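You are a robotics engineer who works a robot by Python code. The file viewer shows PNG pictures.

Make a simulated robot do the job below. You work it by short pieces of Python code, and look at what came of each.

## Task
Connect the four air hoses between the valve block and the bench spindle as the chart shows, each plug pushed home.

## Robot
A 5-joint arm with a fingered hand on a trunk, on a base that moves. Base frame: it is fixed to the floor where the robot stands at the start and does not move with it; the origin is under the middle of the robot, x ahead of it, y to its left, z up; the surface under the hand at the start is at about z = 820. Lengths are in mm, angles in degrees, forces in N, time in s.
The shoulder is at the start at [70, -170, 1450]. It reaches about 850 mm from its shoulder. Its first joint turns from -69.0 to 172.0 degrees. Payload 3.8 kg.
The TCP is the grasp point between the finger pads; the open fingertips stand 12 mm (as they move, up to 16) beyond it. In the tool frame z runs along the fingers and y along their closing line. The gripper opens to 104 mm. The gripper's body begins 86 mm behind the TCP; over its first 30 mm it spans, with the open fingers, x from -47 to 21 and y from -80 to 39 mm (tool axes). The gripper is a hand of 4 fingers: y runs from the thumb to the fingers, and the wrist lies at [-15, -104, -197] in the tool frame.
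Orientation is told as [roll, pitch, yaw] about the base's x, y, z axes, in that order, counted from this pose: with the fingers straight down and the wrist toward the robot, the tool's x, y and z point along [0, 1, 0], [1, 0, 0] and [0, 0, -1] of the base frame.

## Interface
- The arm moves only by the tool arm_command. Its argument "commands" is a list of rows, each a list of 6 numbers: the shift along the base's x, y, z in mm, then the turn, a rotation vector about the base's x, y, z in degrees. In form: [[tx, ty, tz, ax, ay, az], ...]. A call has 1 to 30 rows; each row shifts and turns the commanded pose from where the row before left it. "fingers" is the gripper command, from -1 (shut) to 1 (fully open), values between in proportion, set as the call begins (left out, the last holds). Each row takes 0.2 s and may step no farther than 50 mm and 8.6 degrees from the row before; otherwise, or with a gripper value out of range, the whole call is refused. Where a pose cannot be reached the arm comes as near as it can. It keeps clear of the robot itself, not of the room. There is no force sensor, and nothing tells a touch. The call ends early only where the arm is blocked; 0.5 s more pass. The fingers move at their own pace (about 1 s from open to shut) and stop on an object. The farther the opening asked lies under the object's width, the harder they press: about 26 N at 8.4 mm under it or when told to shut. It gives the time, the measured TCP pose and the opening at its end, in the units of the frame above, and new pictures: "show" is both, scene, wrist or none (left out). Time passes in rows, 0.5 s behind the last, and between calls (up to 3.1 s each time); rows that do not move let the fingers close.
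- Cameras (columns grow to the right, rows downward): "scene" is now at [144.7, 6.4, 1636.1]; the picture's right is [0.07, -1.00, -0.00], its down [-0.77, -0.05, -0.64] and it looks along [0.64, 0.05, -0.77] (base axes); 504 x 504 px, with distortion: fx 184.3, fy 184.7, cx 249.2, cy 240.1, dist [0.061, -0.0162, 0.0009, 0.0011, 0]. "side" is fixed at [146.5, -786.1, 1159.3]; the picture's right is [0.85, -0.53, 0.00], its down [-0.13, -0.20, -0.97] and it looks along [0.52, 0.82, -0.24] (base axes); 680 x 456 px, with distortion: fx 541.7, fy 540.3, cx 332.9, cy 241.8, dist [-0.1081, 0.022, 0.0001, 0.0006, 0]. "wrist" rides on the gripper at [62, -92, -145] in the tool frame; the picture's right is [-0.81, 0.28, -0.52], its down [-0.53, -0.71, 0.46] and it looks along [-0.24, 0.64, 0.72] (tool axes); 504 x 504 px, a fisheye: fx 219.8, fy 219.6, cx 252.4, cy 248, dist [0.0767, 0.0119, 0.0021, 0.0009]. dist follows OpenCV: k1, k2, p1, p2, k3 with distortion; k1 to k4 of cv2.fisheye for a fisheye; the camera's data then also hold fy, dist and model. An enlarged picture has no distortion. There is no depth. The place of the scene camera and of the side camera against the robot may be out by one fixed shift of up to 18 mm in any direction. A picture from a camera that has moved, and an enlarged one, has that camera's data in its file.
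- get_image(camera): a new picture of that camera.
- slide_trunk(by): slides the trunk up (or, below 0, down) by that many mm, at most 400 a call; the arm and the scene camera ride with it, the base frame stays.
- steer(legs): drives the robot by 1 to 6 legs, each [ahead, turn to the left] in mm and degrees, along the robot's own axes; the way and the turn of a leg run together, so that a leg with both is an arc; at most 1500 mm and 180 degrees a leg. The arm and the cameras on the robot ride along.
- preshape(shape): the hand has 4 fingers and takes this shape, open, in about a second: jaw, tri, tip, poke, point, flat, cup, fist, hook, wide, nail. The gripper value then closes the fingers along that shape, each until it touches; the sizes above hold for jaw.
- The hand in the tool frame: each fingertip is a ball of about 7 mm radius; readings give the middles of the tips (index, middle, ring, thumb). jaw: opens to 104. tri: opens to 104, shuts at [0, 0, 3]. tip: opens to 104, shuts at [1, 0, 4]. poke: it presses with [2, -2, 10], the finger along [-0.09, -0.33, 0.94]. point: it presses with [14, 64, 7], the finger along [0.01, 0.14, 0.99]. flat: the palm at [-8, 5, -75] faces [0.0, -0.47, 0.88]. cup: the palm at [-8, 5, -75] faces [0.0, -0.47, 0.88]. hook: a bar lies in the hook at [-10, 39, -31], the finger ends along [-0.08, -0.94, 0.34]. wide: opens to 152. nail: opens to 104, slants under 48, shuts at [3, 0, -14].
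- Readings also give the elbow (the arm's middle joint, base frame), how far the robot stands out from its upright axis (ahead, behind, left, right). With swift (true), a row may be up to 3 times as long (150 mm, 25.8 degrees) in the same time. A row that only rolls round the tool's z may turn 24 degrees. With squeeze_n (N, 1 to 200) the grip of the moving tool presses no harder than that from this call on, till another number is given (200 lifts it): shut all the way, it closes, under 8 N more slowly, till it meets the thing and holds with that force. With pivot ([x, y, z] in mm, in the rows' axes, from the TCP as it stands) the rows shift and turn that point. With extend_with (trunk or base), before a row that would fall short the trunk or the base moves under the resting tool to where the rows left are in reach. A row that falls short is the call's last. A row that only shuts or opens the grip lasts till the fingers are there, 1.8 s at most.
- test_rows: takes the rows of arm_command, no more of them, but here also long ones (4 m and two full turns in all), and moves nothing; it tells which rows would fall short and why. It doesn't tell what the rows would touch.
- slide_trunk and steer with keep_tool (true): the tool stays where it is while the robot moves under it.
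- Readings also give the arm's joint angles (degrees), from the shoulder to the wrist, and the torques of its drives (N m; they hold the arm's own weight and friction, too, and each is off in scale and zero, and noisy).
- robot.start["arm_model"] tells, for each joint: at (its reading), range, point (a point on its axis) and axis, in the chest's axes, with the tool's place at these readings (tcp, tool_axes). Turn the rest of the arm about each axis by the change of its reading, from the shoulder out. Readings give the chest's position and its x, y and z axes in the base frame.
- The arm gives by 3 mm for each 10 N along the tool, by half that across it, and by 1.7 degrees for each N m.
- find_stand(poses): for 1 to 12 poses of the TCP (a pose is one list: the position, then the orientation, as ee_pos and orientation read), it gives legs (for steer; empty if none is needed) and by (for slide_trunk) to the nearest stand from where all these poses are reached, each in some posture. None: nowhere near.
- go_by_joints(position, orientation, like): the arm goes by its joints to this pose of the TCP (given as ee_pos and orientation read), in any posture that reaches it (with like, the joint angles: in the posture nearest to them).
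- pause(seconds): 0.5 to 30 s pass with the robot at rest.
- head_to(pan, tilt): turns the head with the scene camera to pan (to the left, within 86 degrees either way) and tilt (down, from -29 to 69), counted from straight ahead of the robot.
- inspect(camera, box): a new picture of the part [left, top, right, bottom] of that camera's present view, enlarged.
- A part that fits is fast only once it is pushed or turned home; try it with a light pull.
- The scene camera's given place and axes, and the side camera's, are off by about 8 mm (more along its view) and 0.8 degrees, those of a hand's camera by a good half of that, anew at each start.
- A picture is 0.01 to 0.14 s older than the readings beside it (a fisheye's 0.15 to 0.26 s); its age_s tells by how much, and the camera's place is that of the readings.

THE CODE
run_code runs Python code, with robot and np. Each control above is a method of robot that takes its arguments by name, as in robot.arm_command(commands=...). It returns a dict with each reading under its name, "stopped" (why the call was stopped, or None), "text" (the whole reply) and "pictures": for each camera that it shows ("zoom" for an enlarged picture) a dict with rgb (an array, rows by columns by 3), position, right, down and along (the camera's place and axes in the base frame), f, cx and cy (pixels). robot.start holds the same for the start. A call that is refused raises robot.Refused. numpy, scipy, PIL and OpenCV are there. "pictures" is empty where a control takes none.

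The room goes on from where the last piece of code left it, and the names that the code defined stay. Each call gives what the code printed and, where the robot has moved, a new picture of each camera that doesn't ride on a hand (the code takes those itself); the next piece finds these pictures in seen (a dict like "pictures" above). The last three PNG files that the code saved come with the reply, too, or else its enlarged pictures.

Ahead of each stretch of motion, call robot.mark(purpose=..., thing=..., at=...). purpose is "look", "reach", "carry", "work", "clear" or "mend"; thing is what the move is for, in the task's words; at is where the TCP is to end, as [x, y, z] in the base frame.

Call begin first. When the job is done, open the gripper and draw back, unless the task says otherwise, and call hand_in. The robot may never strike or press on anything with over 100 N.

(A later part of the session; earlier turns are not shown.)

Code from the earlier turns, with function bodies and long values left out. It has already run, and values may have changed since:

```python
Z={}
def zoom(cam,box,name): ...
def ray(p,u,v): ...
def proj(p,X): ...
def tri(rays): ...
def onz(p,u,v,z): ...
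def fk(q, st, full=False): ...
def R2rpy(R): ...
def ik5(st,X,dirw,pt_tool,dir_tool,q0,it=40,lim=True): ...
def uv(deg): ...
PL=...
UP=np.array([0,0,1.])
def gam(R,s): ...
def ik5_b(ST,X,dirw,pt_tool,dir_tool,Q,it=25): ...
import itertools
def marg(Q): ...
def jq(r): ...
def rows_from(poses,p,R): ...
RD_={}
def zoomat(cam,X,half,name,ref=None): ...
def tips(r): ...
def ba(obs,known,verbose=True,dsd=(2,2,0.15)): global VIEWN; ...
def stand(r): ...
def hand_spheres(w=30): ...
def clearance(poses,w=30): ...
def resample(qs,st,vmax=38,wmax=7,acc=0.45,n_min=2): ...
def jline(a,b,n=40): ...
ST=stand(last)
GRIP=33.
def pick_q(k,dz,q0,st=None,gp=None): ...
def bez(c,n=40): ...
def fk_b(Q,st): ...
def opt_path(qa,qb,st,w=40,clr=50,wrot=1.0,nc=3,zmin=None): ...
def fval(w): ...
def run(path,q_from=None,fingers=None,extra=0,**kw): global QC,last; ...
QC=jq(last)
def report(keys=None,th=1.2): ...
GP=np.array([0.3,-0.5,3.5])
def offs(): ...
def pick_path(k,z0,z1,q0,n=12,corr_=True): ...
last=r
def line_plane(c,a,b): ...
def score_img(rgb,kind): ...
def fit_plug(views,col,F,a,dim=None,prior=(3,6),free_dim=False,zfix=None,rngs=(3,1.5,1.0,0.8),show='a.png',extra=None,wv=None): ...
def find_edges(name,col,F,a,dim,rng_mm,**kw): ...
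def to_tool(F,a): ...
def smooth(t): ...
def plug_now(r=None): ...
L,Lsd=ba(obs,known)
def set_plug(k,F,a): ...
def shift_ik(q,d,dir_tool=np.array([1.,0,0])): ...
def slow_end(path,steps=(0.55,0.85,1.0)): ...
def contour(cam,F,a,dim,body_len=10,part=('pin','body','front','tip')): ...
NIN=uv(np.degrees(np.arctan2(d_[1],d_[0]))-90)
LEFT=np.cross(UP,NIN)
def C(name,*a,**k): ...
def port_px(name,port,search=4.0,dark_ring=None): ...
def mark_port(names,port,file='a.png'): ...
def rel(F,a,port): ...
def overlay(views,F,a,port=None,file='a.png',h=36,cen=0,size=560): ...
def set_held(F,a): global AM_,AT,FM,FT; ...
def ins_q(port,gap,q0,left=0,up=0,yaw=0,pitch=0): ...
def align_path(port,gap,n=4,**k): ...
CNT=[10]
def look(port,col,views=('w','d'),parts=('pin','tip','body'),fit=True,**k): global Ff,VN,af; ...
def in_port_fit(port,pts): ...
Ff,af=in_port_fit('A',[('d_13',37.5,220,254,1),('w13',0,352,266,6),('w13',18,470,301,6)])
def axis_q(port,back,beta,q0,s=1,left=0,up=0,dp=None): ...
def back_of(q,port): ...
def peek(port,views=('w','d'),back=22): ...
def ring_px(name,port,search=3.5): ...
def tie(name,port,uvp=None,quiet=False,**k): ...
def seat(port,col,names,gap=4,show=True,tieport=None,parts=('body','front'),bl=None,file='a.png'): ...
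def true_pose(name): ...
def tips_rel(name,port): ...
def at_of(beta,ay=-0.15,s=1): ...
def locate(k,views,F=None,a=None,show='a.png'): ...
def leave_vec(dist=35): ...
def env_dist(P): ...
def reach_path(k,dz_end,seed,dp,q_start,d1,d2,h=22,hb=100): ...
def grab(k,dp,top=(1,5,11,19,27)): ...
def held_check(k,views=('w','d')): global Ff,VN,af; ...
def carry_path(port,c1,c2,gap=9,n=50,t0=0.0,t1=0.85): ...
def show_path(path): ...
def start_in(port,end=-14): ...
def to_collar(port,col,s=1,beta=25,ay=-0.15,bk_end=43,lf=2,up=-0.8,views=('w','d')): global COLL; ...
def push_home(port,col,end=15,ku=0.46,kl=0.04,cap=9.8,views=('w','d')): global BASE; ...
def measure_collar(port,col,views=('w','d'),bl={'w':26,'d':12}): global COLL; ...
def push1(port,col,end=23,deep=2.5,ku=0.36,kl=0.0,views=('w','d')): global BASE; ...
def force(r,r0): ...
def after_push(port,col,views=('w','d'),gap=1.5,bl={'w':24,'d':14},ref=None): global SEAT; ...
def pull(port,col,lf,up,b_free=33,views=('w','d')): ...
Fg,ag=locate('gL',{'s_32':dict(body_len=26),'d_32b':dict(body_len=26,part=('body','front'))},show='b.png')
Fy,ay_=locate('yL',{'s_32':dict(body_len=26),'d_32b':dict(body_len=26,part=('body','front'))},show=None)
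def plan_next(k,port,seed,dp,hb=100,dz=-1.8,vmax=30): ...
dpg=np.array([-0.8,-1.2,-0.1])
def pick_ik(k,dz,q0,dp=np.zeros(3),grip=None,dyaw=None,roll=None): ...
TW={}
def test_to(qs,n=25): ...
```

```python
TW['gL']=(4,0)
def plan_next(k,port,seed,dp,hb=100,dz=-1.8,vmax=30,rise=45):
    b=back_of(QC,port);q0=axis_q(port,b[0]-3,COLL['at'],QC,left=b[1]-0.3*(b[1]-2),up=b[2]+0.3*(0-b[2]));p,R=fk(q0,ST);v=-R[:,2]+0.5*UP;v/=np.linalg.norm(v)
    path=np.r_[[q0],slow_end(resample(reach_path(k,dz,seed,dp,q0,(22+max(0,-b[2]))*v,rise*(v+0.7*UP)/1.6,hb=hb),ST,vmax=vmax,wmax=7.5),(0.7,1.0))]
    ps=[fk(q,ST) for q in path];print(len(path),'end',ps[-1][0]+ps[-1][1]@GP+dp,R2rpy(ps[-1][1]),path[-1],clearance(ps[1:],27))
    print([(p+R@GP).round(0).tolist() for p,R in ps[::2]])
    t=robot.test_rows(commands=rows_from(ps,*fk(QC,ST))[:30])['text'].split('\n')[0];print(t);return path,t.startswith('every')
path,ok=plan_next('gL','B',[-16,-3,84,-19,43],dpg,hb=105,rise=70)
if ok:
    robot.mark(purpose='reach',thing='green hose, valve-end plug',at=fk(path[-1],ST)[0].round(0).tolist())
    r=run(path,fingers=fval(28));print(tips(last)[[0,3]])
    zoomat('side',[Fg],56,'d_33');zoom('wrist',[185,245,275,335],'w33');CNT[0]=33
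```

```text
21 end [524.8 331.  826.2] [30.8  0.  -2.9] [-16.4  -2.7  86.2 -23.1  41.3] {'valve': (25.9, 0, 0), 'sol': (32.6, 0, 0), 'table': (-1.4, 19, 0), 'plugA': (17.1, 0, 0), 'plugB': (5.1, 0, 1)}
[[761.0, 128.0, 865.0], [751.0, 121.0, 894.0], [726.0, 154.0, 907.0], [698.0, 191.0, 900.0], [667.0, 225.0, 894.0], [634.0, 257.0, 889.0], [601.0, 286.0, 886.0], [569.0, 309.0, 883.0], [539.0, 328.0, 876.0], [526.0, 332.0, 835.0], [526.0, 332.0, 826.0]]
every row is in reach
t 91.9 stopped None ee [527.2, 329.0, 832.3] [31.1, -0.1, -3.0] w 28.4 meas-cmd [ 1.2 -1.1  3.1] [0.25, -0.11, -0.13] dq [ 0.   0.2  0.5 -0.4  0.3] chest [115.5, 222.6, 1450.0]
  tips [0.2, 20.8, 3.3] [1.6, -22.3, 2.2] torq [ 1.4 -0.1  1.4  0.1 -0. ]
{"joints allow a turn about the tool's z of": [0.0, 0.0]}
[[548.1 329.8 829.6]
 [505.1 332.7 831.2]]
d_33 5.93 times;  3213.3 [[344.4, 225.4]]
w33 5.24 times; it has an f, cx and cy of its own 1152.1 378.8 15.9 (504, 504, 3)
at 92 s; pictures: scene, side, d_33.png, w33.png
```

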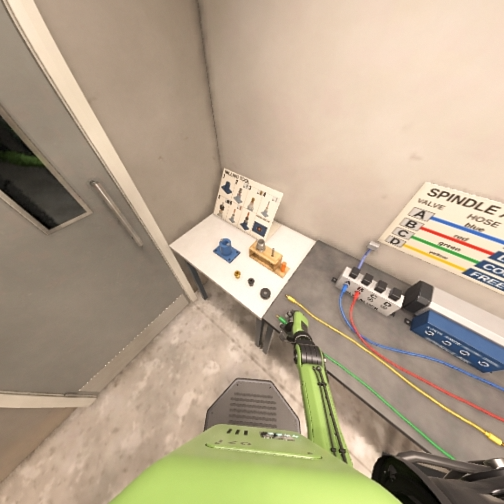

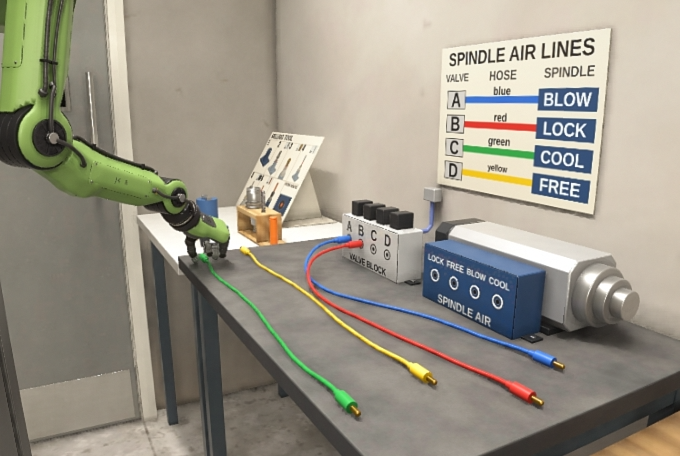

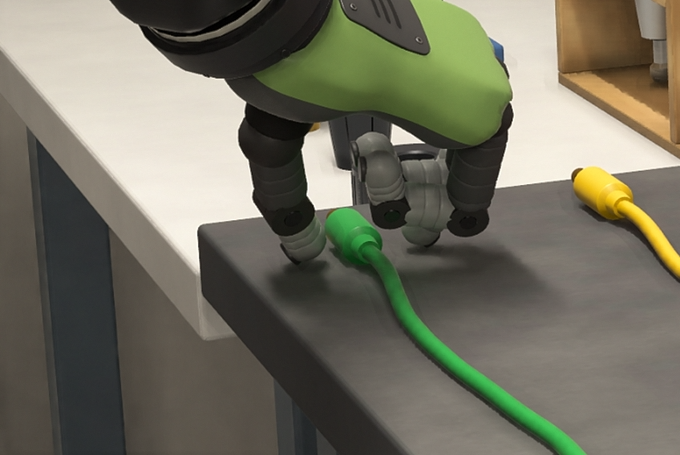

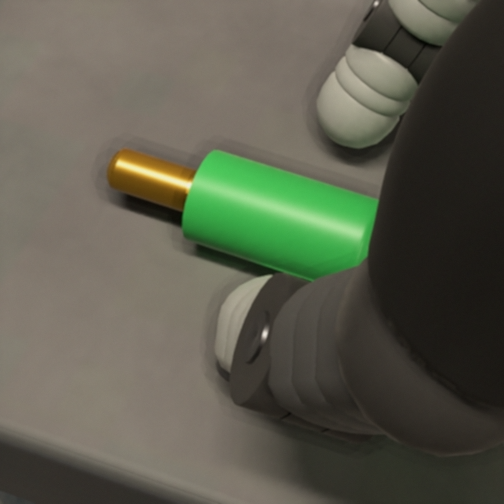

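```python
robot.mark(purpose='carry',thing='green hose plug to valve port C',at=[746,68,873])
r=grab('gL',dpg);held_check('gL')
```

```text
t 94.5 stopped None ee [526.5, 328.7, 856.1] [30.9, 0.1, -3.1] w 15.5 meas-cmd [ 0.5 -1.4 -1.8] [0.01, 0.1, -0.23] dq [ 0.1  0.1 -0.3  0.1  0.2] chest [116.0, 222.6, 1450.5]
  tips [1.2, 13.5, 3.6] [0.9, -12.4, 1.7] torq [3.2 0.7 4.  0.9 0.2]
{"joints allow a turn about the tool's z of": [0.0, 0.0]}
fit F [526.61, 347.37, 855.52] yaw 86.9 pitch 3.8 sd [0.22, 0.13, 0.35, 0.3, 0.43] {'w34': (49, 0.36), 'd_34': (11, 0.51)} 
tool [15.7 -0.9 10.1] [0.89, 0.0, 0.456]
at 95 s; pictures: scene, side, a.png
```

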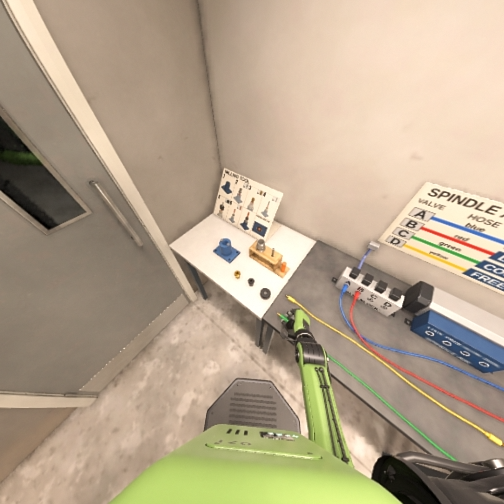

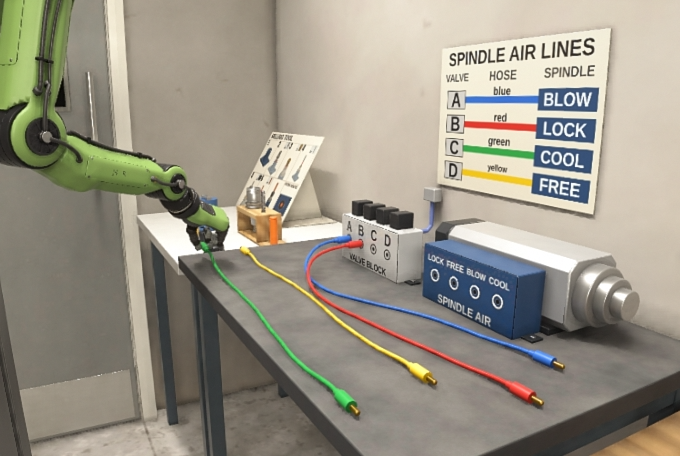

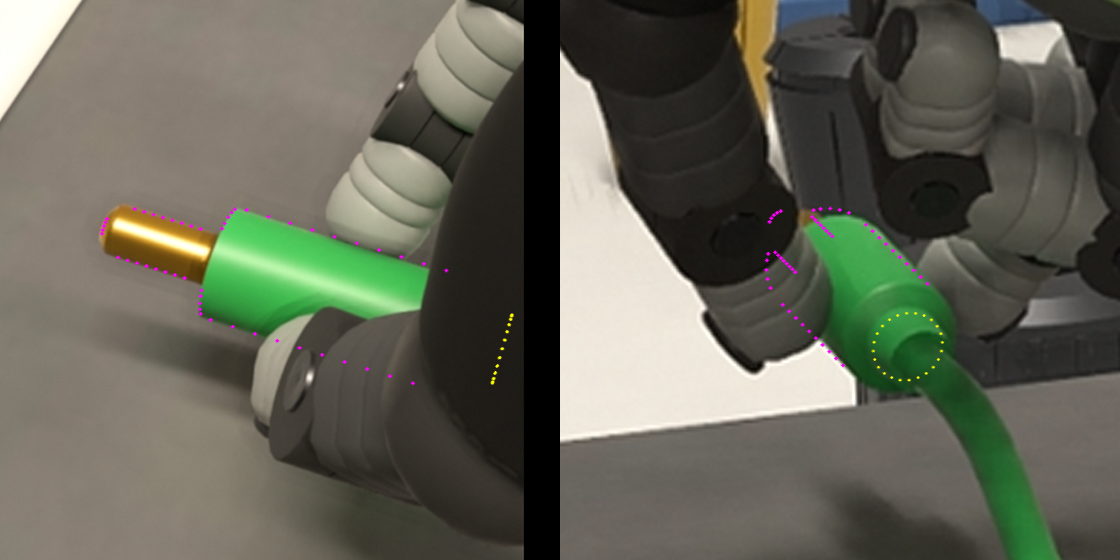

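```python
FT,AT=to_tool(Ff,af);AT=AT+np.array([0,-0.04,0]);AT/=np.linalg.norm(AT);FM=FT+np.array([0,1.0,0.8]);AM_=AT.copy()
path=resample(carry_path('C',[np.array([105,5,50.])],[-25*NIN+185*LEFT+70*UP,-30*NIN+5*LEFT+50*UP],t0=0.0,t1=0.9),ST,vmax=26,wmax=6.5);show_path(path)
```

```text
[-17.5  -2.5  94.3 -31.1  42.3] [532.7 331.4 858.2] yaw 89 roll 1
[-11.6   0.4  95.7 -44.1  51.7] [569.9 327.9 875. ] yaw 82 roll 8
[ -5.5   4.5  95.4 -55.5  65.3] [613.9 311.9 893.2] yaw 71 roll 14
[ -1.7   8.5  94.6 -62.7  78.9] [649.1 286.7 905.9] yaw 59 roll 19
[  0.5  12.4  93.5 -67.6  92.2] [676.5 255.1 913.9] yaw 46 roll 22
[  1.7  16.   92.1 -71.4 105.1] [697.7 218.4 917.5] yaw 33 roll 23
[  2.4  19.5  90.  -74.3 117.6] [714.  177.1 916.4] yaw 21 roll 24
[  3.1  22.6  86.1 -76.1 129.4] [726.4 131.4 909. ] yaw 8 roll 24
[  5.2  24.7  78.  -75.3 139.3] [738.1  85.4 889.9] yaw -4 roll 24
[  7.2  24.9  70.6 -70.1 138.8] [748.3  71.5 870.6] yaw -5 roll 24
[  7.2  24.9  70.6 -70.1 138.8] [748.3  71.5 870.6] yaw -5 roll 24
19 {'valve': (33.4, 18, 0), 'sol': (42.4, 18, 0), 'table': (30.3, 0, 1), 'plugA': (34.6, 12, 1), 'plugB': (23.5, 16, 0)} pin {'valve': 8.4, 'sol': 24.7, 'table': 40.4, 'plugA': 41.2, 'plugB': 25.7}
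every row is in reach
at 95 s; pictures: scene, side
```

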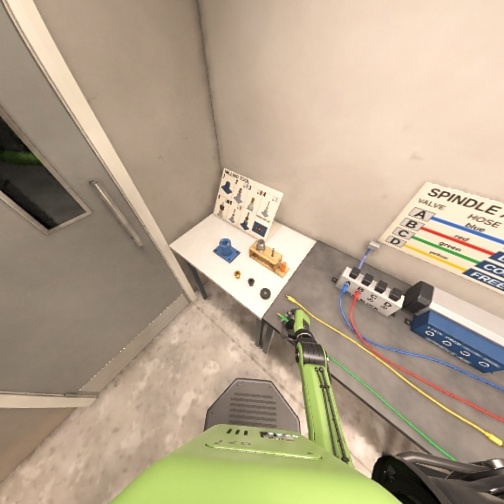

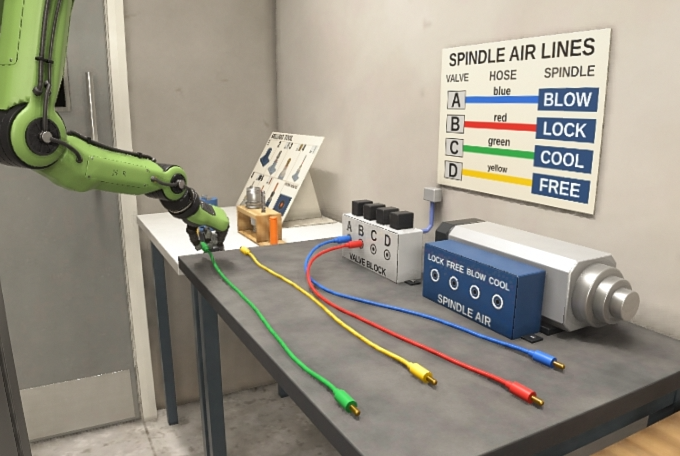

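```python
robot.mark(purpose='carry',thing='green hose plug to valve port C',at=fk(path[-1],ST)[0].round(0).tolist())
rest=path[14:];r=run(path[:14])
```

```text
t 97.9 stopped None ee [720.9, 151.8, 914.3] [27.0, 24.6, -78.1] w 0.0 meas-cmd [ 1.2 -2.5 -2. ] [0.2, -0.05, -0.21] dq [ 0.1  0.1 -0.5  0.5  0.2] chest [116.3, 222.4, 1450.5]
  tips [1.4, 6.5, 4.4] [0.4, -6.1, 3.1] torq [7.8 7.7 3.8 0.6 0.1]
{"joints allow a turn about the tool's z of": [0.0, 0.0]}
at 98 s; pictures: scene, side
```

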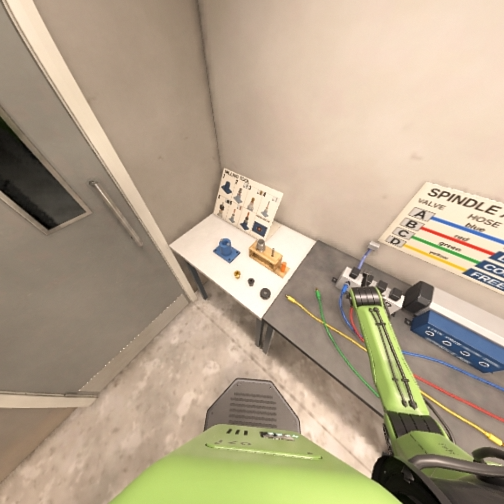

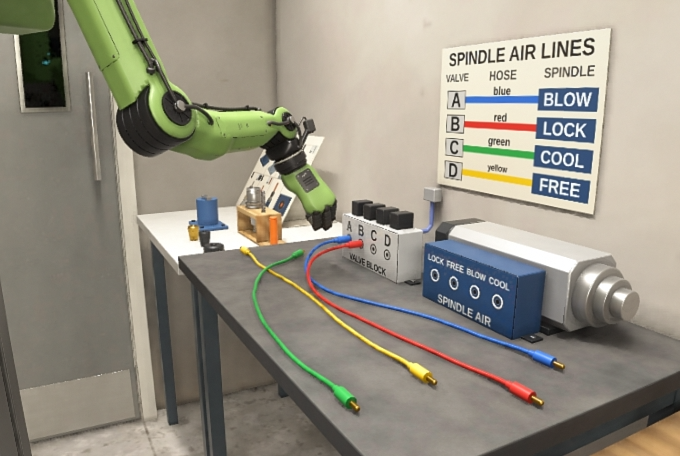

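```python
s=seen['scene'];Z['s_full35']=s;Z['d_full35']=seen['side']
X,e=tri([ray(C('s_full35'),318,291),ray(C('d_full35'),299,253)]);print(X,e)
zoomat('scene',[X],42,'s_35');zoomat('side',[X],56,'d_35');zoomat('wrist',[X],46,'w35');CNT[0]=35
```

```text
[726.3 257.3 830.2] [np.float64(3.650873881094728), np.float64(3.6508738810945935)]
s_35 6.11 times;  1125.9 [[251.4, 262.2]]
d_35 6.03 times;  3267.6 [[343.1, 225.2]]
w35 3.87 times;  850.8 [[277.9, 216.9]]
at 98 s; pictures: s_35.png, d_35.png, w35.png
```

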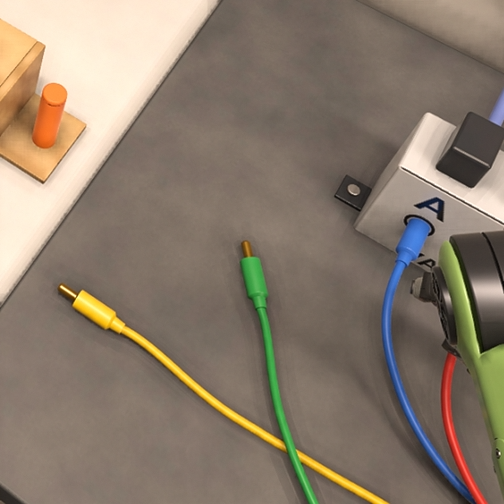

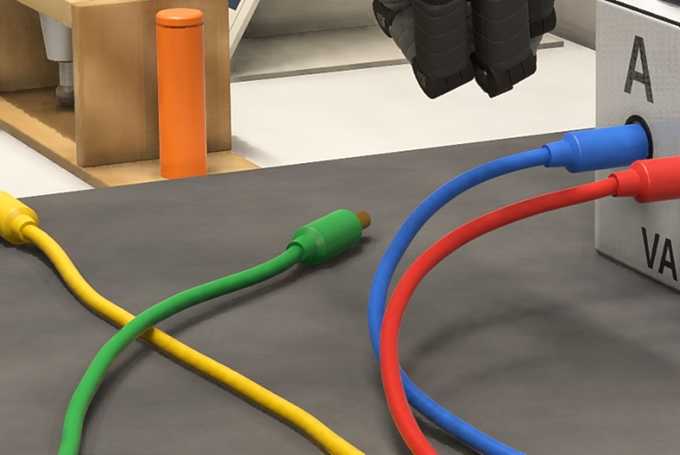

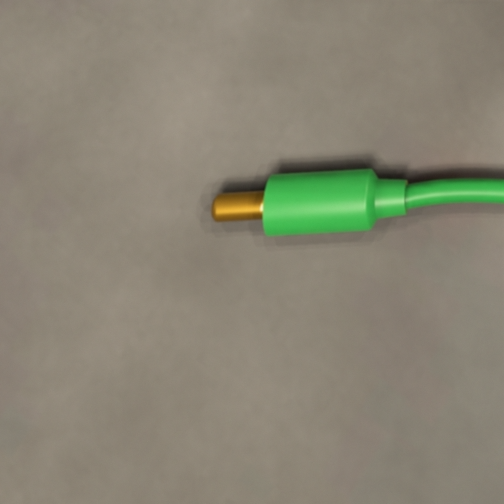

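```python
t=onz(C('s_35'),245,241,828.4);rr=onz(C('s_35'),261,307,828.4);a=(t-rr)/np.linalg.norm(t-rr)
Fg,ag,d=fit_plug({'s_35':dict(body_len=26),'d_35':dict(body_len=26),'w35':dict(body_len=26)},'g',t-15.65*a,a,prior=(4,8),show='a.png')
set_plug('gL',Fg,ag);TW['gL']=(0,0)
for dyaw,roll in ((0,0),(4,0),(-4,0),(8,0),(0,3),(0,-3)):
    try:
        q=pick_ik('gL',0,[0,10,80,-30,80],dpg,dyaw=dyaw,roll=roll);p,R=fk(q,ST);at=R.T@ag;print(dyaw,roll,q,R2rpy(R),'beta %.1f'%np.degrees(np.arctan2(at[2],at[0])),clearance([(p,R)],28))
    except AssertionError as e: print(dyaw,roll,'no',e)
```

```text
fit F [727.68, 258.89, 828.6] yaw 32.9 pitch -0.2 sd [0.08, 0.09, 0.07, 0.29, 0.26] {'s_35': (49, 0.08), 'd_35': (40, 0.14), 'w35': (3, 1.13)} 
0 0 no 149.7718609554833
4 0 no 113.59285089745669
-4 0 no 144.78249401811956
8 0 no 113.73125003778449
0 3 no 134.17216770790733
0 -3 no 159.85953586739447
at 98 s; pictures: a.png
```

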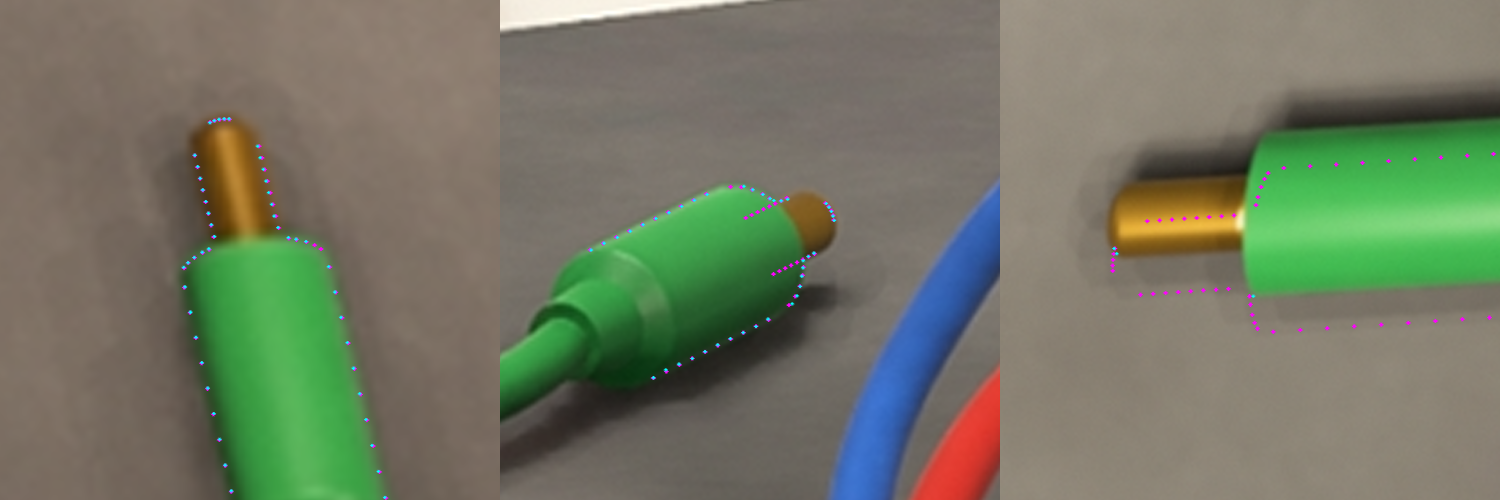

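```python
def sols(st,X,yaw,s,roll=0,seeds=None):
    out=[];a=uv(yaw);y=uv(yaw-90*s)*np.cos(np.radians(roll))-UP*np.sin(np.radians(roll))
    seeds=seeds or [[0,10,80,-30,80],[0,-10,80,-30,60],[10,30,70,-40,-60],[0,60,80,0,-30],[-30,90,80,20,0],[20,20,60,-60,-100],[0,20,60,-60,120],[-50,125,86,4,60]]
    for q0 in seeds:
        q,e=ik5(st,X,y,GP,np.array([0,1.,0]),q0,it=40)
        if e<0.05 and not any(np.abs(q-o[0]).max()<1 for o in out):
            p,R=fk(q,st);at=R.T@a;b=np.degrees(np.arctan2(at[2],s*at[0]))
            if abs(b)<70: out.append((q,b))
    return out
Xg=Fg-18*ag
for h in (1450,1300):
  for th in (30,15,0,-15,-30,45):
    st=np.array([ST[0],ST[1],th,h])
    for s in (1,-1):
        for q,b in sols(st,Xg,33,s):
            at=np.array([s*np.cos(np.radians(b)),0,np.sin(np.radians(b))])
            q2,e=ik5(st,L['C']-25*NIN,NIN,GP,at,q);print(h,th,s,q,'beta %.0f'%b,'| ins',q2,'e %.1f'%e,'gam %.0f'%gam(fk(q2,st)[1],s))
```

```text
at 98 s; pictures: none, as the robot has not moved
```

```python
for yaw in (70,60,55,50,45,40):
    for roll in (0,5,10):
        print(yaw,roll,[(q,round(b)) for q,b in sols(ST,Xg,yaw,1,roll,seeds=[[10,10,70,-40,50]])])
S=np.array(list(itertools.product([60,120,180,240],range(-100,701,80),range(-60,61,15),(1200,1330,1450))),float)
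for s,seeds in ((1,([0,0,90,-60,20],[10,10,70,-30,80])),(-1,([10,20,70,-40,-40],[0,60,80,0,-30]))):
    for sd in seeds:
        Q,n,R=ik5_b(S,Xg,uv(33-90*s),GP,np.array([0,1.,0]),sd,25)
        at=np.einsum('nji,j->ni',R,uv(33));b=np.degrees(np.arctan2(at[:,2],s*at[:,0]));ok=(n<0.2)&(b>0)&(b<32)&(Q[:,1]>-3)&(marg(Q)>3)
        i=np.where(ok)[0];i=i[np.argsort(np.linalg.norm(S[i,:2]-ST[:2],axis=1)+2*np.abs(S[i,2]-30)+0.3*np.abs(S[i,3]-1450))][:8]
        print(s,ok.sum());[print('  ',S[j],Q[j],round(b[j])) for j in i]
```

```text
70 0 [(array([  2.9,  12.8,  62.9, -17.5,  67.3]), 36)]
70 5 [(array([  6.1,  12.4,  65.8, -33.7,  62.6]), 26)]
70 10 [(array([ 10.8,  11.8,  64.2, -45.9,  57.8]), 18)]
60 0 []
60 5 []
60 10 [(array([  4. ,  12.6,  64.9, -27.7,  79.2]), 37)]
55 0 []
55 5 []
55 10 []
50 0 []
50 5 []
50 10 []
45 0 []
45 5 []
45 10 []
40 0 []
40 5 []
40 10 []
1 89
   [ 120.  220.   60. 1330.] [-16.9  40.9 102.  -92.5 132.7] 18
   [ 120.  300.   60. 1450.] [-14.7  35.6  74.4 -73.1 124.6] 7
   [  60.  300.   60. 1450.] [ -7.8  37.5  62.  -63.4 123.1] 12
   [ 180.  300.   60. 1450.] [-18.1  32.4  82.5 -83.2 122.1] 0
   [ 180.  220.   60. 1330.] [ -17.    36.2  108.3 -104.3  126.7] 8
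   [ 180.  300.   60. 1330.] [-40.   48.5 114.6 -87.  152.2] 21
   [ 180.  300.   45. 1200.] [ -21.5   47.7  134.  -106.9  131.1] 25
   [ 120.  380.   60. 1450.] [-29.1  41.2  76.3 -59.1 138.9] 15
1 108
   [ 120.  220.   60. 1330.] [-16.9  40.9 102.  -92.5 132.7] 18
   [ 120.  300.   60. 1450.] [-14.7  35.6  74.4 -73.1 124.6] 7
   [  60.  220.   60. 1330.] [-13.6  43.8  92.7 -82.2 134.6] 23
   [  60.  300.   60. 1450.] [ -7.8  37.5  62.  -63.4 123.1] 12
   [ 180.  300.   60. 1450.] [-18.1  32.4  82.5 -83.2 122.1] 0
   [ 180.  220.   60. 1330.] [ -17.    36.2  108.3 -104.3  126.7] 8
   [ 120.  300.   60. 1330.] [-37.9  52.6 106.2 -77.8 156.4] 27
   [  60.  300.   60. 1330.] [-33.2  54.3  96.  -69.1 156.6] 31
-1 11
   [ 180.  220.   60. 1330.] [-53.8  70.3  94.3  17.2   3.2] 32
   [ 180.  220.   45. 1200.] [-55.  117.8  98.8  31.8  49.4] 5
   [ 120.  300.   60. 1330.] [-54.8  72.   74.5  37.5   5.6] 30
   [  60.  220.   60. 1200.] [-60.4 104.9  62.9  60.2  49.9] 1
   [ 240.  220.   60. 1330.] [-59.7  73.8 104.   10.    9.2] 24
   [  60.  140.   60. 1200.] [-51.3 103.1  78.6  37.5  43.2] 17
   [ 120.  380.   60. 1330.] [-58.6  70.4  62.7  50.7   4.8] 27
   [ 240.  380.   45. 1330.] [-62.8  76.1  93.5  28.1  -3.9] 29
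-1 13
   [ 180.  220.   60. 1330.] [-53.8  70.3  94.3  17.2   3.2] 32
   [ 180.  220.   45. 1200.] [-55.  117.8  98.8  31.8  49.4] 5
   [ 120.  300.   60. 1330.] [-54.8  72.   74.5  37.5   5.6] 30
   [  60.  220.   60. 1200.] [-60.4 104.9  62.9  60.2  49.9] 1
   [ 240.  220.   60. 1330.] [-59.7  73.8 104.   10.    9.2] 24
   [  60.  140.   60. 1200.] [-51.3 103.1  78.6  37.5  43.2] 17
   [ 180.  380.   30. 1200.] [-58.5 120.6  90.8  44.   36. ] 7
   [ 120.  380.   60. 1330.] [-58.6  70.4  62.7  50.7   4.8] 27
at 98 s; pictures: none, as the robot has not moved
```

```python
for h in (1450,1380,1310):
  for th in (48,52,56,60,65,70,75):
    st=np.array([ST[0],ST[1],th,h]);line=f'{h} {th} '
    for q,b in sols(st,Xg,33,1,seeds=[[-15,40,90,-80,130],[0,20,70,-60,110]]):
        at=np.array([np.cos(np.radians(b)),0,np.sin(np.radians(b))])
        q2,e=ik5(st,L['C']-25*NIN,NIN,GP,at,q);line+=f'g {q} beta {b:.0f} | ins {q2} e {e:.1f} gam {gam(fk(q2,st)[1],1):.0f} '
    for q,b in sols(st,Fy-18*ay_,85,1,seeds=[[0,20,70,-40,60]]): line+=f'|| y {q} beta {b:.0f}'
    print(line)
```

```text
1450 48 || y [-12.2  18.1  59.8  16.2  88.7] beta 57
1450 52 
1450 56 
1450 60 
1450 65 g [ -7.4  33.3  69.7 -79.  122.9] beta 4 | ins [ 10.2  41.   26.3 -84.3 134.5] e 0.0 gam -20 
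1450 70 g [-18.3  36.4  75.1 -72.7 138.4] beta 14 | ins [ -1.   41.   34.3 -85.6 146.3] e 0.0 gam -24 
1450 75 g [-26.1  38.5  76.7 -68.6 150.1] beta 19 | ins [ -6.   40.8  32.6 -83.8 152.9] e 0.0 gam -28 
1380 48 
1380 52 
1380 56 
1380 60 g [ -9.1  35.8  87.6 -90.5 121.6] beta 8 | ins [   0.8   43.9   57.5 -105.3  135.2] e 0.0 gam -23 
1380 65 g [-21.6  40.7  92.9 -82.6 139.8] beta 18 | ins [ -10.4   45.3   63.3 -103.9  147.8] e 0.0 gam -27 
1380 70 g [-30.7  44.4  94.5 -78.2 153.6] beta 23 | ins [ -16.8   45.6   62.5 -103.   154.9] e 0.0 gam -31 
1380 75 g [-38.7  47.1  94.9 -75.1 165.6] beta 27 | ins [ -21.2   45.1   59.2 -102.1  159.6] e 0.0 gam -35 
1310 48 
1310 52 
1310 56 g [ -9.4  38.6 102.2 -99.1 121.7] beta 13 | ins [  -3.    48.    77.4 -115.   135.4] e 10.6 gam -22 
1310 60 g [-21.3  44.5 106.8 -91.3 139.4] beta 23 | ins [ -13.6   50.4   82.2 -114.8  147.5] e 0.0 gam -26 
1310 65 g [-32.5  50.7 108.7 -86.2 156.6] beta 29 | ins [ -21.9   51.7   82.2 -114.1  156.1] e 0.0 gam -31 || y [-31.8  46.5 119.1 -74.5 103.4] beta 10
1310 70 g [-42.6  55.7 109.3 -83.1 171.8] beta 33 | ins [ -28.1   51.8   79.9 -113.9  161.6] e 0.0 gam -36 || y [-42.5  56.  119.8 -70.2 121. ] beta 12
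1310 75 || y [-52.9  64.9 120.1 -68.7 137.2] beta 11
at 98 s; pictures: none, as the robot has not moved
```

```python
def test_rel(qs,n=25):
    return test_to(qs,n)[:22]
for h in (1310,1280):
  for th in (53,55,57,59):
    st=np.array([ST[0],ST[1],th,h])
    print(h,th,[(q,round(b)) for q,b in sols(st,Xg,33,1,seeds=[[-15,40,100,-90,130]])],[(q,round(b)) for q,b in sols(st,Xg+70*UP,33,1,seeds=[[-15,40,100,-90,130]])])
  for th in (22,26,30,35,40,44):
    st=np.array([ST[0],ST[1],th,h]);line=f'  {th} '
    for b in (13,25):
        q2,e=ik5(st,L['C']-(25 if b==13 else 40)*NIN,NIN,GP,at_of(b,-0.07 if b==13 else -0.15),[10,30,80,-90,120]);line+=f'C{b} {q2} e{e:.0f} gam {gam(fk(q2,st)[1],1):.0f} '
    for q,b in sols(st,Fy-18*ay_,85+3,1,seeds=[[0,20,90,-40,40]]):
        q2,e=ik5(st,L['D']-25*NIN,NIN,GP,at_of(b,-0.07),[10,30,80,-90,120]);line+=f'|| y {q} beta {b:.0f} D gam {gam(fk(q2,st)[1],1):.0f}'
    print(line)
```

```text
1310 53 [] [(array([  -9.9,   42.4,  115.4, -104.6,  125. ]), 21)]
1310 55 [(array([  -4.3,   36.5,   98.8, -103.2,  114.3]), 7)] [(array([-17. ,  46.7, 117.9, -99.8, 135.9]), 27)]
1310 57 [(array([-13. ,  40.2, 104. , -96.4, 126.9]), 16)] [(array([-23. ,  50.7, 119.3, -96.7, 145.2]), 30)]
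1310 59 [(array([-18.7,  43.2, 106.1, -92.7, 135.6]), 21)] [(array([-28.6,  54.5, 120.1, -94.4, 154. ]), 33)]
  22 C13 [  25.9   22.2   78.5 -103.7  116.7] e0 gam 20 C25 [  17.8   22.4   89.4 -101.1  131.1] e0 gam 24 || y [ -0.6  -6.1 102.6 -58.2  30.3] beta 26 D gam 19
  26 C13 [  23.1   26.    80.2 -105.5  119.3] e0 gam 16 C25 [  15.    26.3   90.9 -102.9  134.1] e0 gam 20 || y [ -2.1  -1.6 104.8 -59.   35.9] beta 25 D gam 14
  30 C13 [  20.1   29.7   81.4 -107.3  122. ] e0 gam 11 C25 [  12.1   30.    91.9 -104.8  137.2] e0 gam 16 || y [ -3.9   3.1 106.9 -59.6  41.8] beta 25 D gam 10
  35 C13 [  16.2   34.1   82.3 -109.6  125.4] e0 gam 6 C25 [   8.1   34.5   92.5 -107.2  141. ] e0 gam 10 || y [ -6.7   9.2 109.3 -60.3  49.7] beta 24 D gam 3
  40 C13 [  12.2   38.1   82.2 -111.8  128.7] e0 gam -1 C25 [   4.    38.6   92.3 -109.7  144.8] e0 gam 4 || y [-10.1  15.7 111.5 -60.8  58.3] beta 23 D gam -3
  44 C13 [   8.8   41.1   81.5 -113.5  131.4] e0 gam -6 C25 [   0.6   41.5   91.6 -111.7  147.6] e0 gam -1 || y [-13.4  21.1 113.  -60.8  65.9] beta 22 D gam -9
1280 53 [] [(array([ -14.1,   47. ,  121.9, -103.5,  133.5]), 28)]
1280 55 [(array([ -11.1,   40.8,  108.8, -100.6,  125. ]), 17)] [(array([-20.8,  51.7, 123.5, -99.8, 144. ]), 33)]
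1280 57 [(array([-17.6,  44.4, 111.2, -96.2, 134.8]), 23)] [(array([-27. ,  56.3, 124.5, -97.3, 153.8]), 36)]
1280 59 [(array([-23. ,  47.6, 112.6, -93.3, 143.1]), 26)] [(array([-33.1,  60.9, 125.1, -95.4, 163.4]), 39)]
  22 C13 [  27.2   23.    82.3 -108.9  115.8] e0 gam 19 C25 [  19.4   23.2   93.2 -106.5  130.2] e0 gam 23 || y [  0.1  -6.4 107.8 -63.9  30.4] beta 26 D gam 18
  26 C13 [  24.4   27.    84.  -110.7  118.3] e0 gam 15 C25 [  16.6   27.3   94.6 -108.3  133. ] e0 gam 19 || y [ -1.3  -1.7 110.  -64.9  35.9] beta 25 D gam 13
  30 C13 [  21.4   30.8   85.2 -112.5  120.8] e0 gam 11 C25 [  13.5   31.2   95.6 -110.1  135.9] e0 gam 15 || y [ -3.    3.3 112.1 -66.   41.7] beta 24 D gam 8
  35 C13 [  17.4   35.4   86.  -114.7  124. ] e0 gam 5 C25 [   9.5   35.9   96.2 -112.5  139.6] e0 gam 9 || y [ -5.5   9.7 114.6 -67.3  49.4] beta 23 D gam 1
  40 C13 [  13.1   39.7   86.  -115.   127.3] e11 gam -1 C25 [   5.1   40.3   96.  -115.   143.2] e0 gam 2 || y [ -8.5  16.3 116.8 -68.8  57.4] beta 21 D gam -6
  44 C13 [   9.5   42.8   85.4 -115.   129.9] e22 gam -5 C25 [   1.5   43.3   95.2 -115.   145.9] e12 gam -2 || y [-11.3  21.8 118.4 -70.2  64.1] beta 19 D gam -12
at 98 s; pictures: none, as the robot has not moved
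```

```python
ST_old=ST.copy();STn=np.array([ST[0],ST[1],58.5,1330.5])
print([(q,round(b)) for q,b in sols(STn,Xg,33,1,seeds=[[-15,40,100,-90,130]])])
qn=sols(STn,Xg+50*UP,33,1,seeds=[[-15,40,100,-90,130]])[0][0]
path=resample(jline(QC,qn),ST,vmax=32,wmax=7.5);ps=[fk(q,ST) for q in path];print(len(path),ps[-1][0],clearance(ps,30),robot.test_rows(commands=rows_from(ps,*fk(QC,ST)))['text'].split('\n')[0])
print(clearance([fk(qn,[ST[0],ST[1],t,ST[3]]) for t in np.linspace(30,60,8)],30),clearance([fk(qn,STn)],30))
robot.mark(purpose='mend',thing='green hose plug that slipped onto the bench',at=fk(qn,STn)[0].round(0).tolist())
r=run(path,fingers=fval(28))
r=robot.steer(legs=[[0,float(58.5-stand(last)[2])]]);last=r;print(r['stopped'],stand(r),r['ee_pos'])
```

```text
[(array([-14.1,  39.8, 100.5, -93.4, 128.4]), 16)]
9 [ 648.9  -41.3 1001.4] {'plugA': (48.0, 0, 0), 'plugB': (27.5, 0, 1)} every row is in reach
{} {'table': (51.0, 0, 0), 'plugA': (34.6, 0, 12)}
t 100.1 stopped None ee [650.4, -43.0, 1000.8] [25.5, -0.1, -85.6] w 28.6 meas-cmd [ 1.5 -1.7 -0.6] [-0.1, 0.01, 0.17] dq [ 0.1  0.1 -0.2  0.3 -0.2] chest [116.1, 222.4, 1450.5]
  tips [-0.1, 21.0, 4.5] [0.6, -22.0, 3.2] torq [ 3.  11.   2.4 -0.   0.2]
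{"joints allow a turn about the tool's z of": [0.0, 0.0]}
None [ 116.8  221.9   58.5 1449.3] [711.9, 246.5, 1002.0]
at 102 s; pictures: scene, side
```

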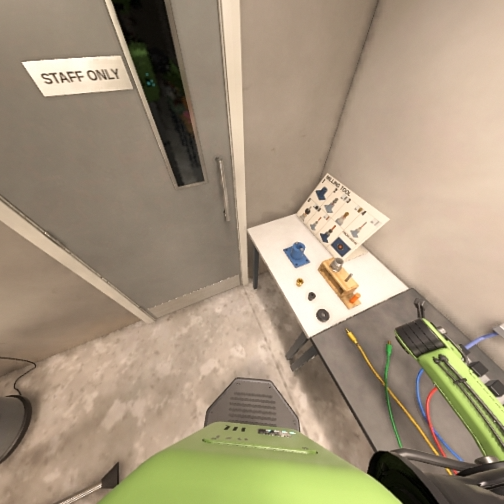

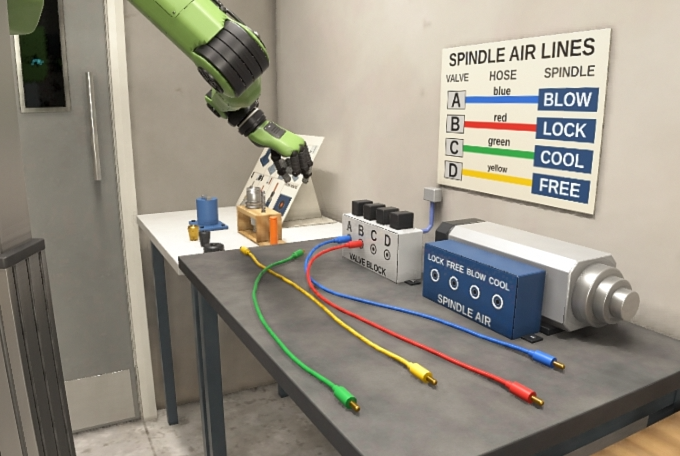

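```python
r=robot.slide_trunk(by=-120);last=r;ST=stand(r);print(r['stopped'],ST,r['ee_pos'],jq(r)-QC,offs()[0])
def plug_in_tool(k,F,a,name=None,bl=26):
    """plug on the table seen by the wrist camera alone (same readings as the tool pose)"""
    CNT[0]+=1;n=f'w{CNT[0]}';import io,contextlib,os
    with contextlib.redirect_stdout(io.StringIO()): zoomat('wrist',[F],46,n)
    os.remove(n+'.png');F2,a2,d=fit_plug({n:dict(body_len=bl)},k[0],F,a,prior=(5,8),zfix=828.6,rngs=(5,3,1.5,1,0.8),show='a.png');print('moved',F2-F);return F2,a2
F2,a2=plug_in_tool('gL',Fg,ag,bl=14)
zoomat('side',[Fg+30*UP],56,'d_37');print(proj(C('d_37'),tips(last)[[0,3]]))
```

```text
None [ 115.8  222.8   58.5 1331.4] [711.6, 245.5, 882.6] [-0.1  0.2 -0.2  0.5  0. ] [1.2 0.1 0. ]
fit F [728.31, 259.46, 828.6] yaw 32.8 pitch 0.0 sd [0.04, 0.04, 0.05, 0.24, 0.11] {'w36': (40, 0.16)} 
moved [0.6 0.6 0. ]
d_37 6.04 times;  3271.5 [[343.0, 229.5]]
[[374.9 193.9]
 [271.1 179. ]]
at 104 s; pictures: scene, side, a.png, d_37.png
```

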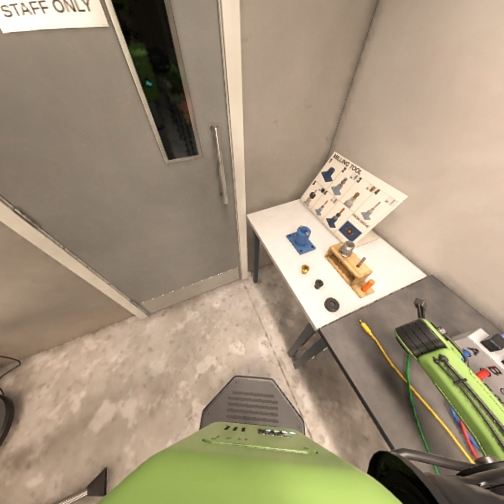

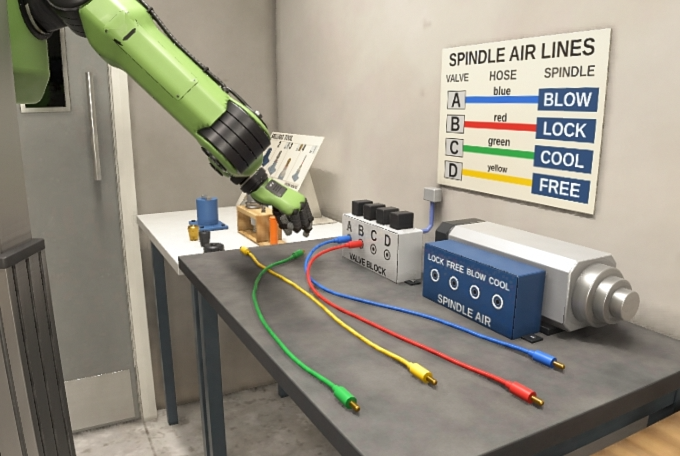

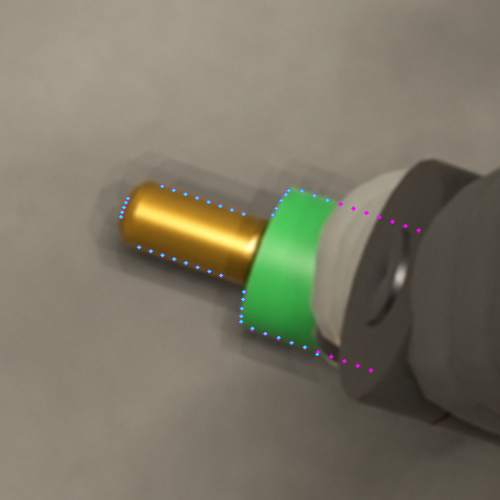

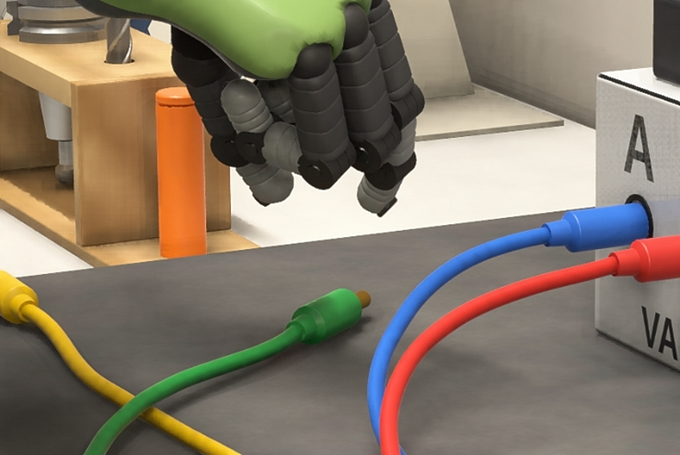

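```python
set_plug('gL',F2,a2);dpg=np.array([1.0,0,0.]);q=QC;d=[QC]
for z in np.linspace(45,-3.5,12): q=pick_ik('gL',z,q,dpg);d.append(q)
path=slow_end(resample(d,ST,vmax=16),(0.6,1.0));print(len(path),path[-1],R2rpy(fk(path[-1],ST)[1]),clearance([fk(q,ST) for q in path],28))
r=run(path);print(tips(last)[[0,3]])
zoomat('side',[Fg],56,'d_38');zoom('wrist',[185,245,275,335],'w38');CNT[0]=38
```

```text
7 [-12.   38.7  98.3 -94.3 125.8] [ 13.5   0.  -57.2] {'table': (-3.1, 6, 0), 'plugA': (13.3, 4, 12)}
t 105.8 stopped None ee [712.5, 251.8, 832.7] [13.9, -0.1, -56.7] w 29.6 meas-cmd [0.4 2.8 4.9] [0.11, -0.35, 0.52] dq [ 0.1  0.2  0.5 -0.1 -0.3] chest [114.5, 223.9, 1331.5]
  tips [-0.1, 21.0, 4.5] [0.9, -19.3, 2.0] torq [ 1.6  5.1 -0.3  0.5 -0.1]
{"joints allow a turn about the tool's z of": [0.0, 0.0]}
[[724.9 234.8 828.3]
 [703.  268.7 830.9]]
d_38 6.03 times;  3267.6 [[338.0, 227.9]]
w38 5.24 times; it has an f, cx and cy of its own 1152.1 378.8 15.9 (504, 504, 3)
at 106 s; pictures: scene, side, d_38.png, w38.png
```

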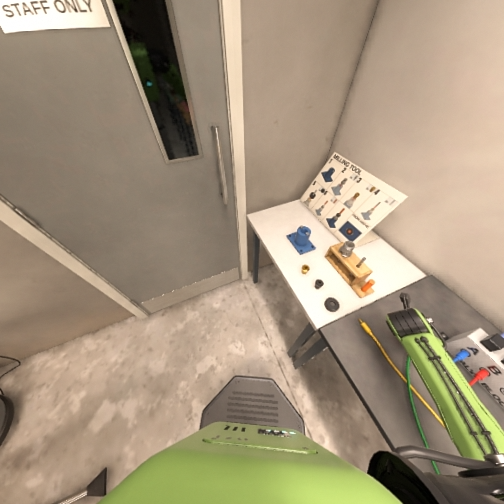

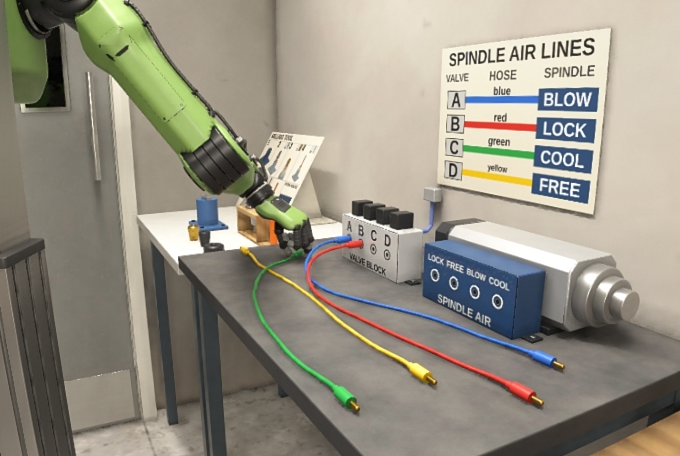

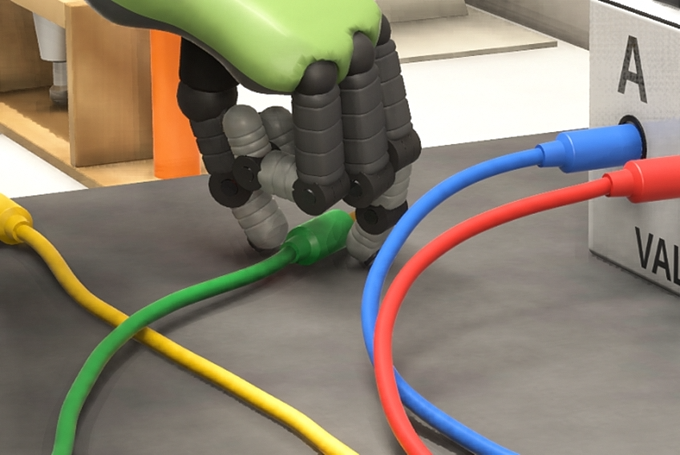

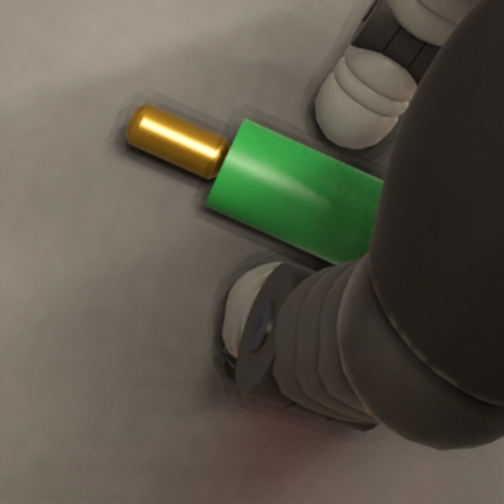

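```python
def grab(k,dp,top=(0,4,10,18,27),sq=9):
    q=QC;path=[QC]*5
    for z in top: q=pick_ik(k,z,q,dp);path.append(q)
    return run(path,fingers=-1,squeeze_n=sq)
robot.mark(purpose='carry',thing='green hose plug to valve port C',at=[746,68,873])
r=grab('gL',dpg+np.array([-0.5,1,0]));held_check('gL')
def depth_in_pinch():
    F,a=to_tool(Ff,af);t=np.array(last['fingertips'])[[0,3]];m=t.mean(0);c=F+((m-F)@a)*a;u=t[0]-t[1];n=np.cross(a,u);n/=np.linalg.norm(n);n*=np.sign(n[2])
    print('grip %.1f behind the front; axis beyond the tips by %.1f; tips %.1f apart'%((F-m)@a,(c-m)@n,np.linalg.norm(u)))
depth_in_pinch()
```

```text
t 108.2 stopped None ee [712.2, 248.4, 856.8] [20.6, 0.1, -57.0] w 5.5 meas-cmd [-0.   0.6 -1.4] [0.12, -0.0, 0.22] dq [-0.3  0.  -0.   0.4  0. ] chest [115.9, 223.7, 1330.6]
  tips [1.5, 12.8, 5.1] [-0.4, -14.6, 3.1] torq [ 3.7 11.6  2.2  0.1  0.2]
{"joints allow a turn about the tool's z of": [0.0, 0.0]}
fit F [727.17, 258.79, 854.19] yaw 34.6 pitch 6.5 sd [0.08, 0.06, 0.15, 0.29, 0.49] {'w39': (51, 0.37), 'd_39': (16, 0.5)} 
tool [16.1 -0.6  8.9] [0.97, -0.029, 0.243]
grip 16.3 behind the front; axis beyond the tips by 0.8; tips 27.5 apart
at 108 s; pictures: scene, side, a.png
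```

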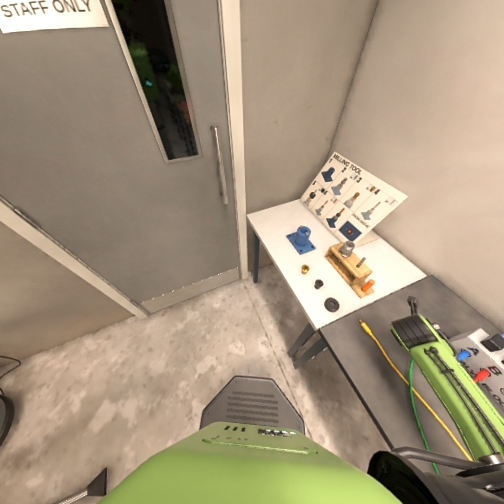

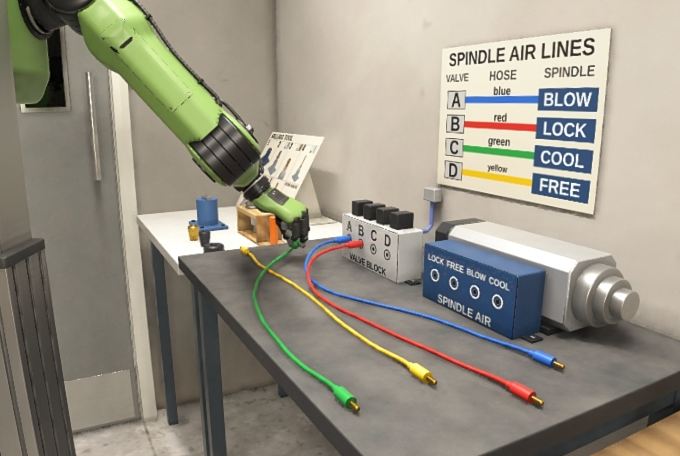

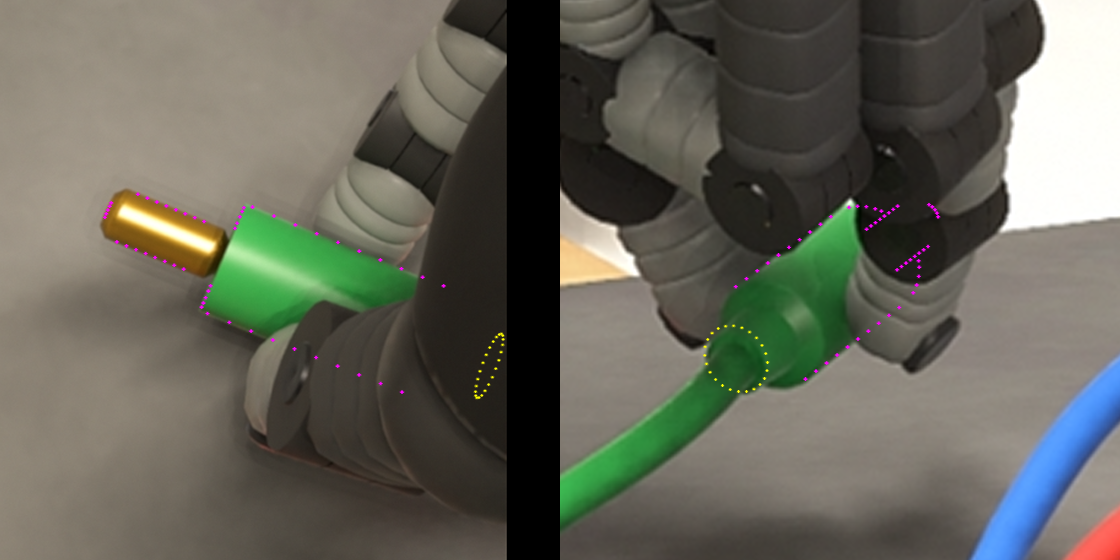

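```python
FT,AT=to_tool(Ff,af);FM=FT+np.array([0,0,0.5]);AM_=AT.copy()
p,R=fk(QC,ST);G=FM-18*AM_;G0=p+R@G;a0=R@AM_;G1=np.array([738,245,912.]);d=[QC];q=QC
for P,t in zip(bez([G0,G0+40*UP,G1],12)[1:],np.linspace(0,1,13)[1:]):
    a=uv(34.6-4*t)+UP*a0[2];a/=np.linalg.norm(a);q,e=ik5(ST,P,a,G,AM_,q);assert e<0.05;d.append(q)
path=resample(d,ST,vmax=18);show_path(path)
sw=[fk(path[-1],[ST[0],ST[1],t,ST[3]]) for t in np.linspace(58.5,37.5,12)];print(clearance(sw,12),{k:round(float(v.min()),1) for k,v in env_dist([p+R@(FM+16*AM_) for p,R in sw]).items() if v.min()<60},sw[-1][0])
```

```text
[-17.1  43.1 107.  -95.2 134. ] [712.8 248.1 858.1] yaw 34 roll -0
[ -15.3   44.8  109.7 -101.6  133.8] [718.2 247.5 885.7] yaw 33 roll -3
[ -12.2   46.4  109.3 -106.   132.5] [734.1 245.5 908.8] yaw 31 roll -6
[ -11.6   46.6  108.8 -106.5  132.2] [738. 245. 912.] yaw 31 roll -6
6 {'valve': (56.8, 5, 1), 'table': (32.3, 0, 0), 'plugA': (23.2, 0, 12)} pin {'table': 41.9}
every row is in reach
{'valve': (48.4, 3, 1), 'sol': (51.4, 3, 1), 'plugA': (33.1, 4, 0), 'plugB': (34.4, 7, 0)} {'valve': 32.4, 'sol': 35.4, 'plugA': 38.1, 'plugB': 41.7} [704.1  21.3 917.1]
at 108 s; pictures: scene, side
```

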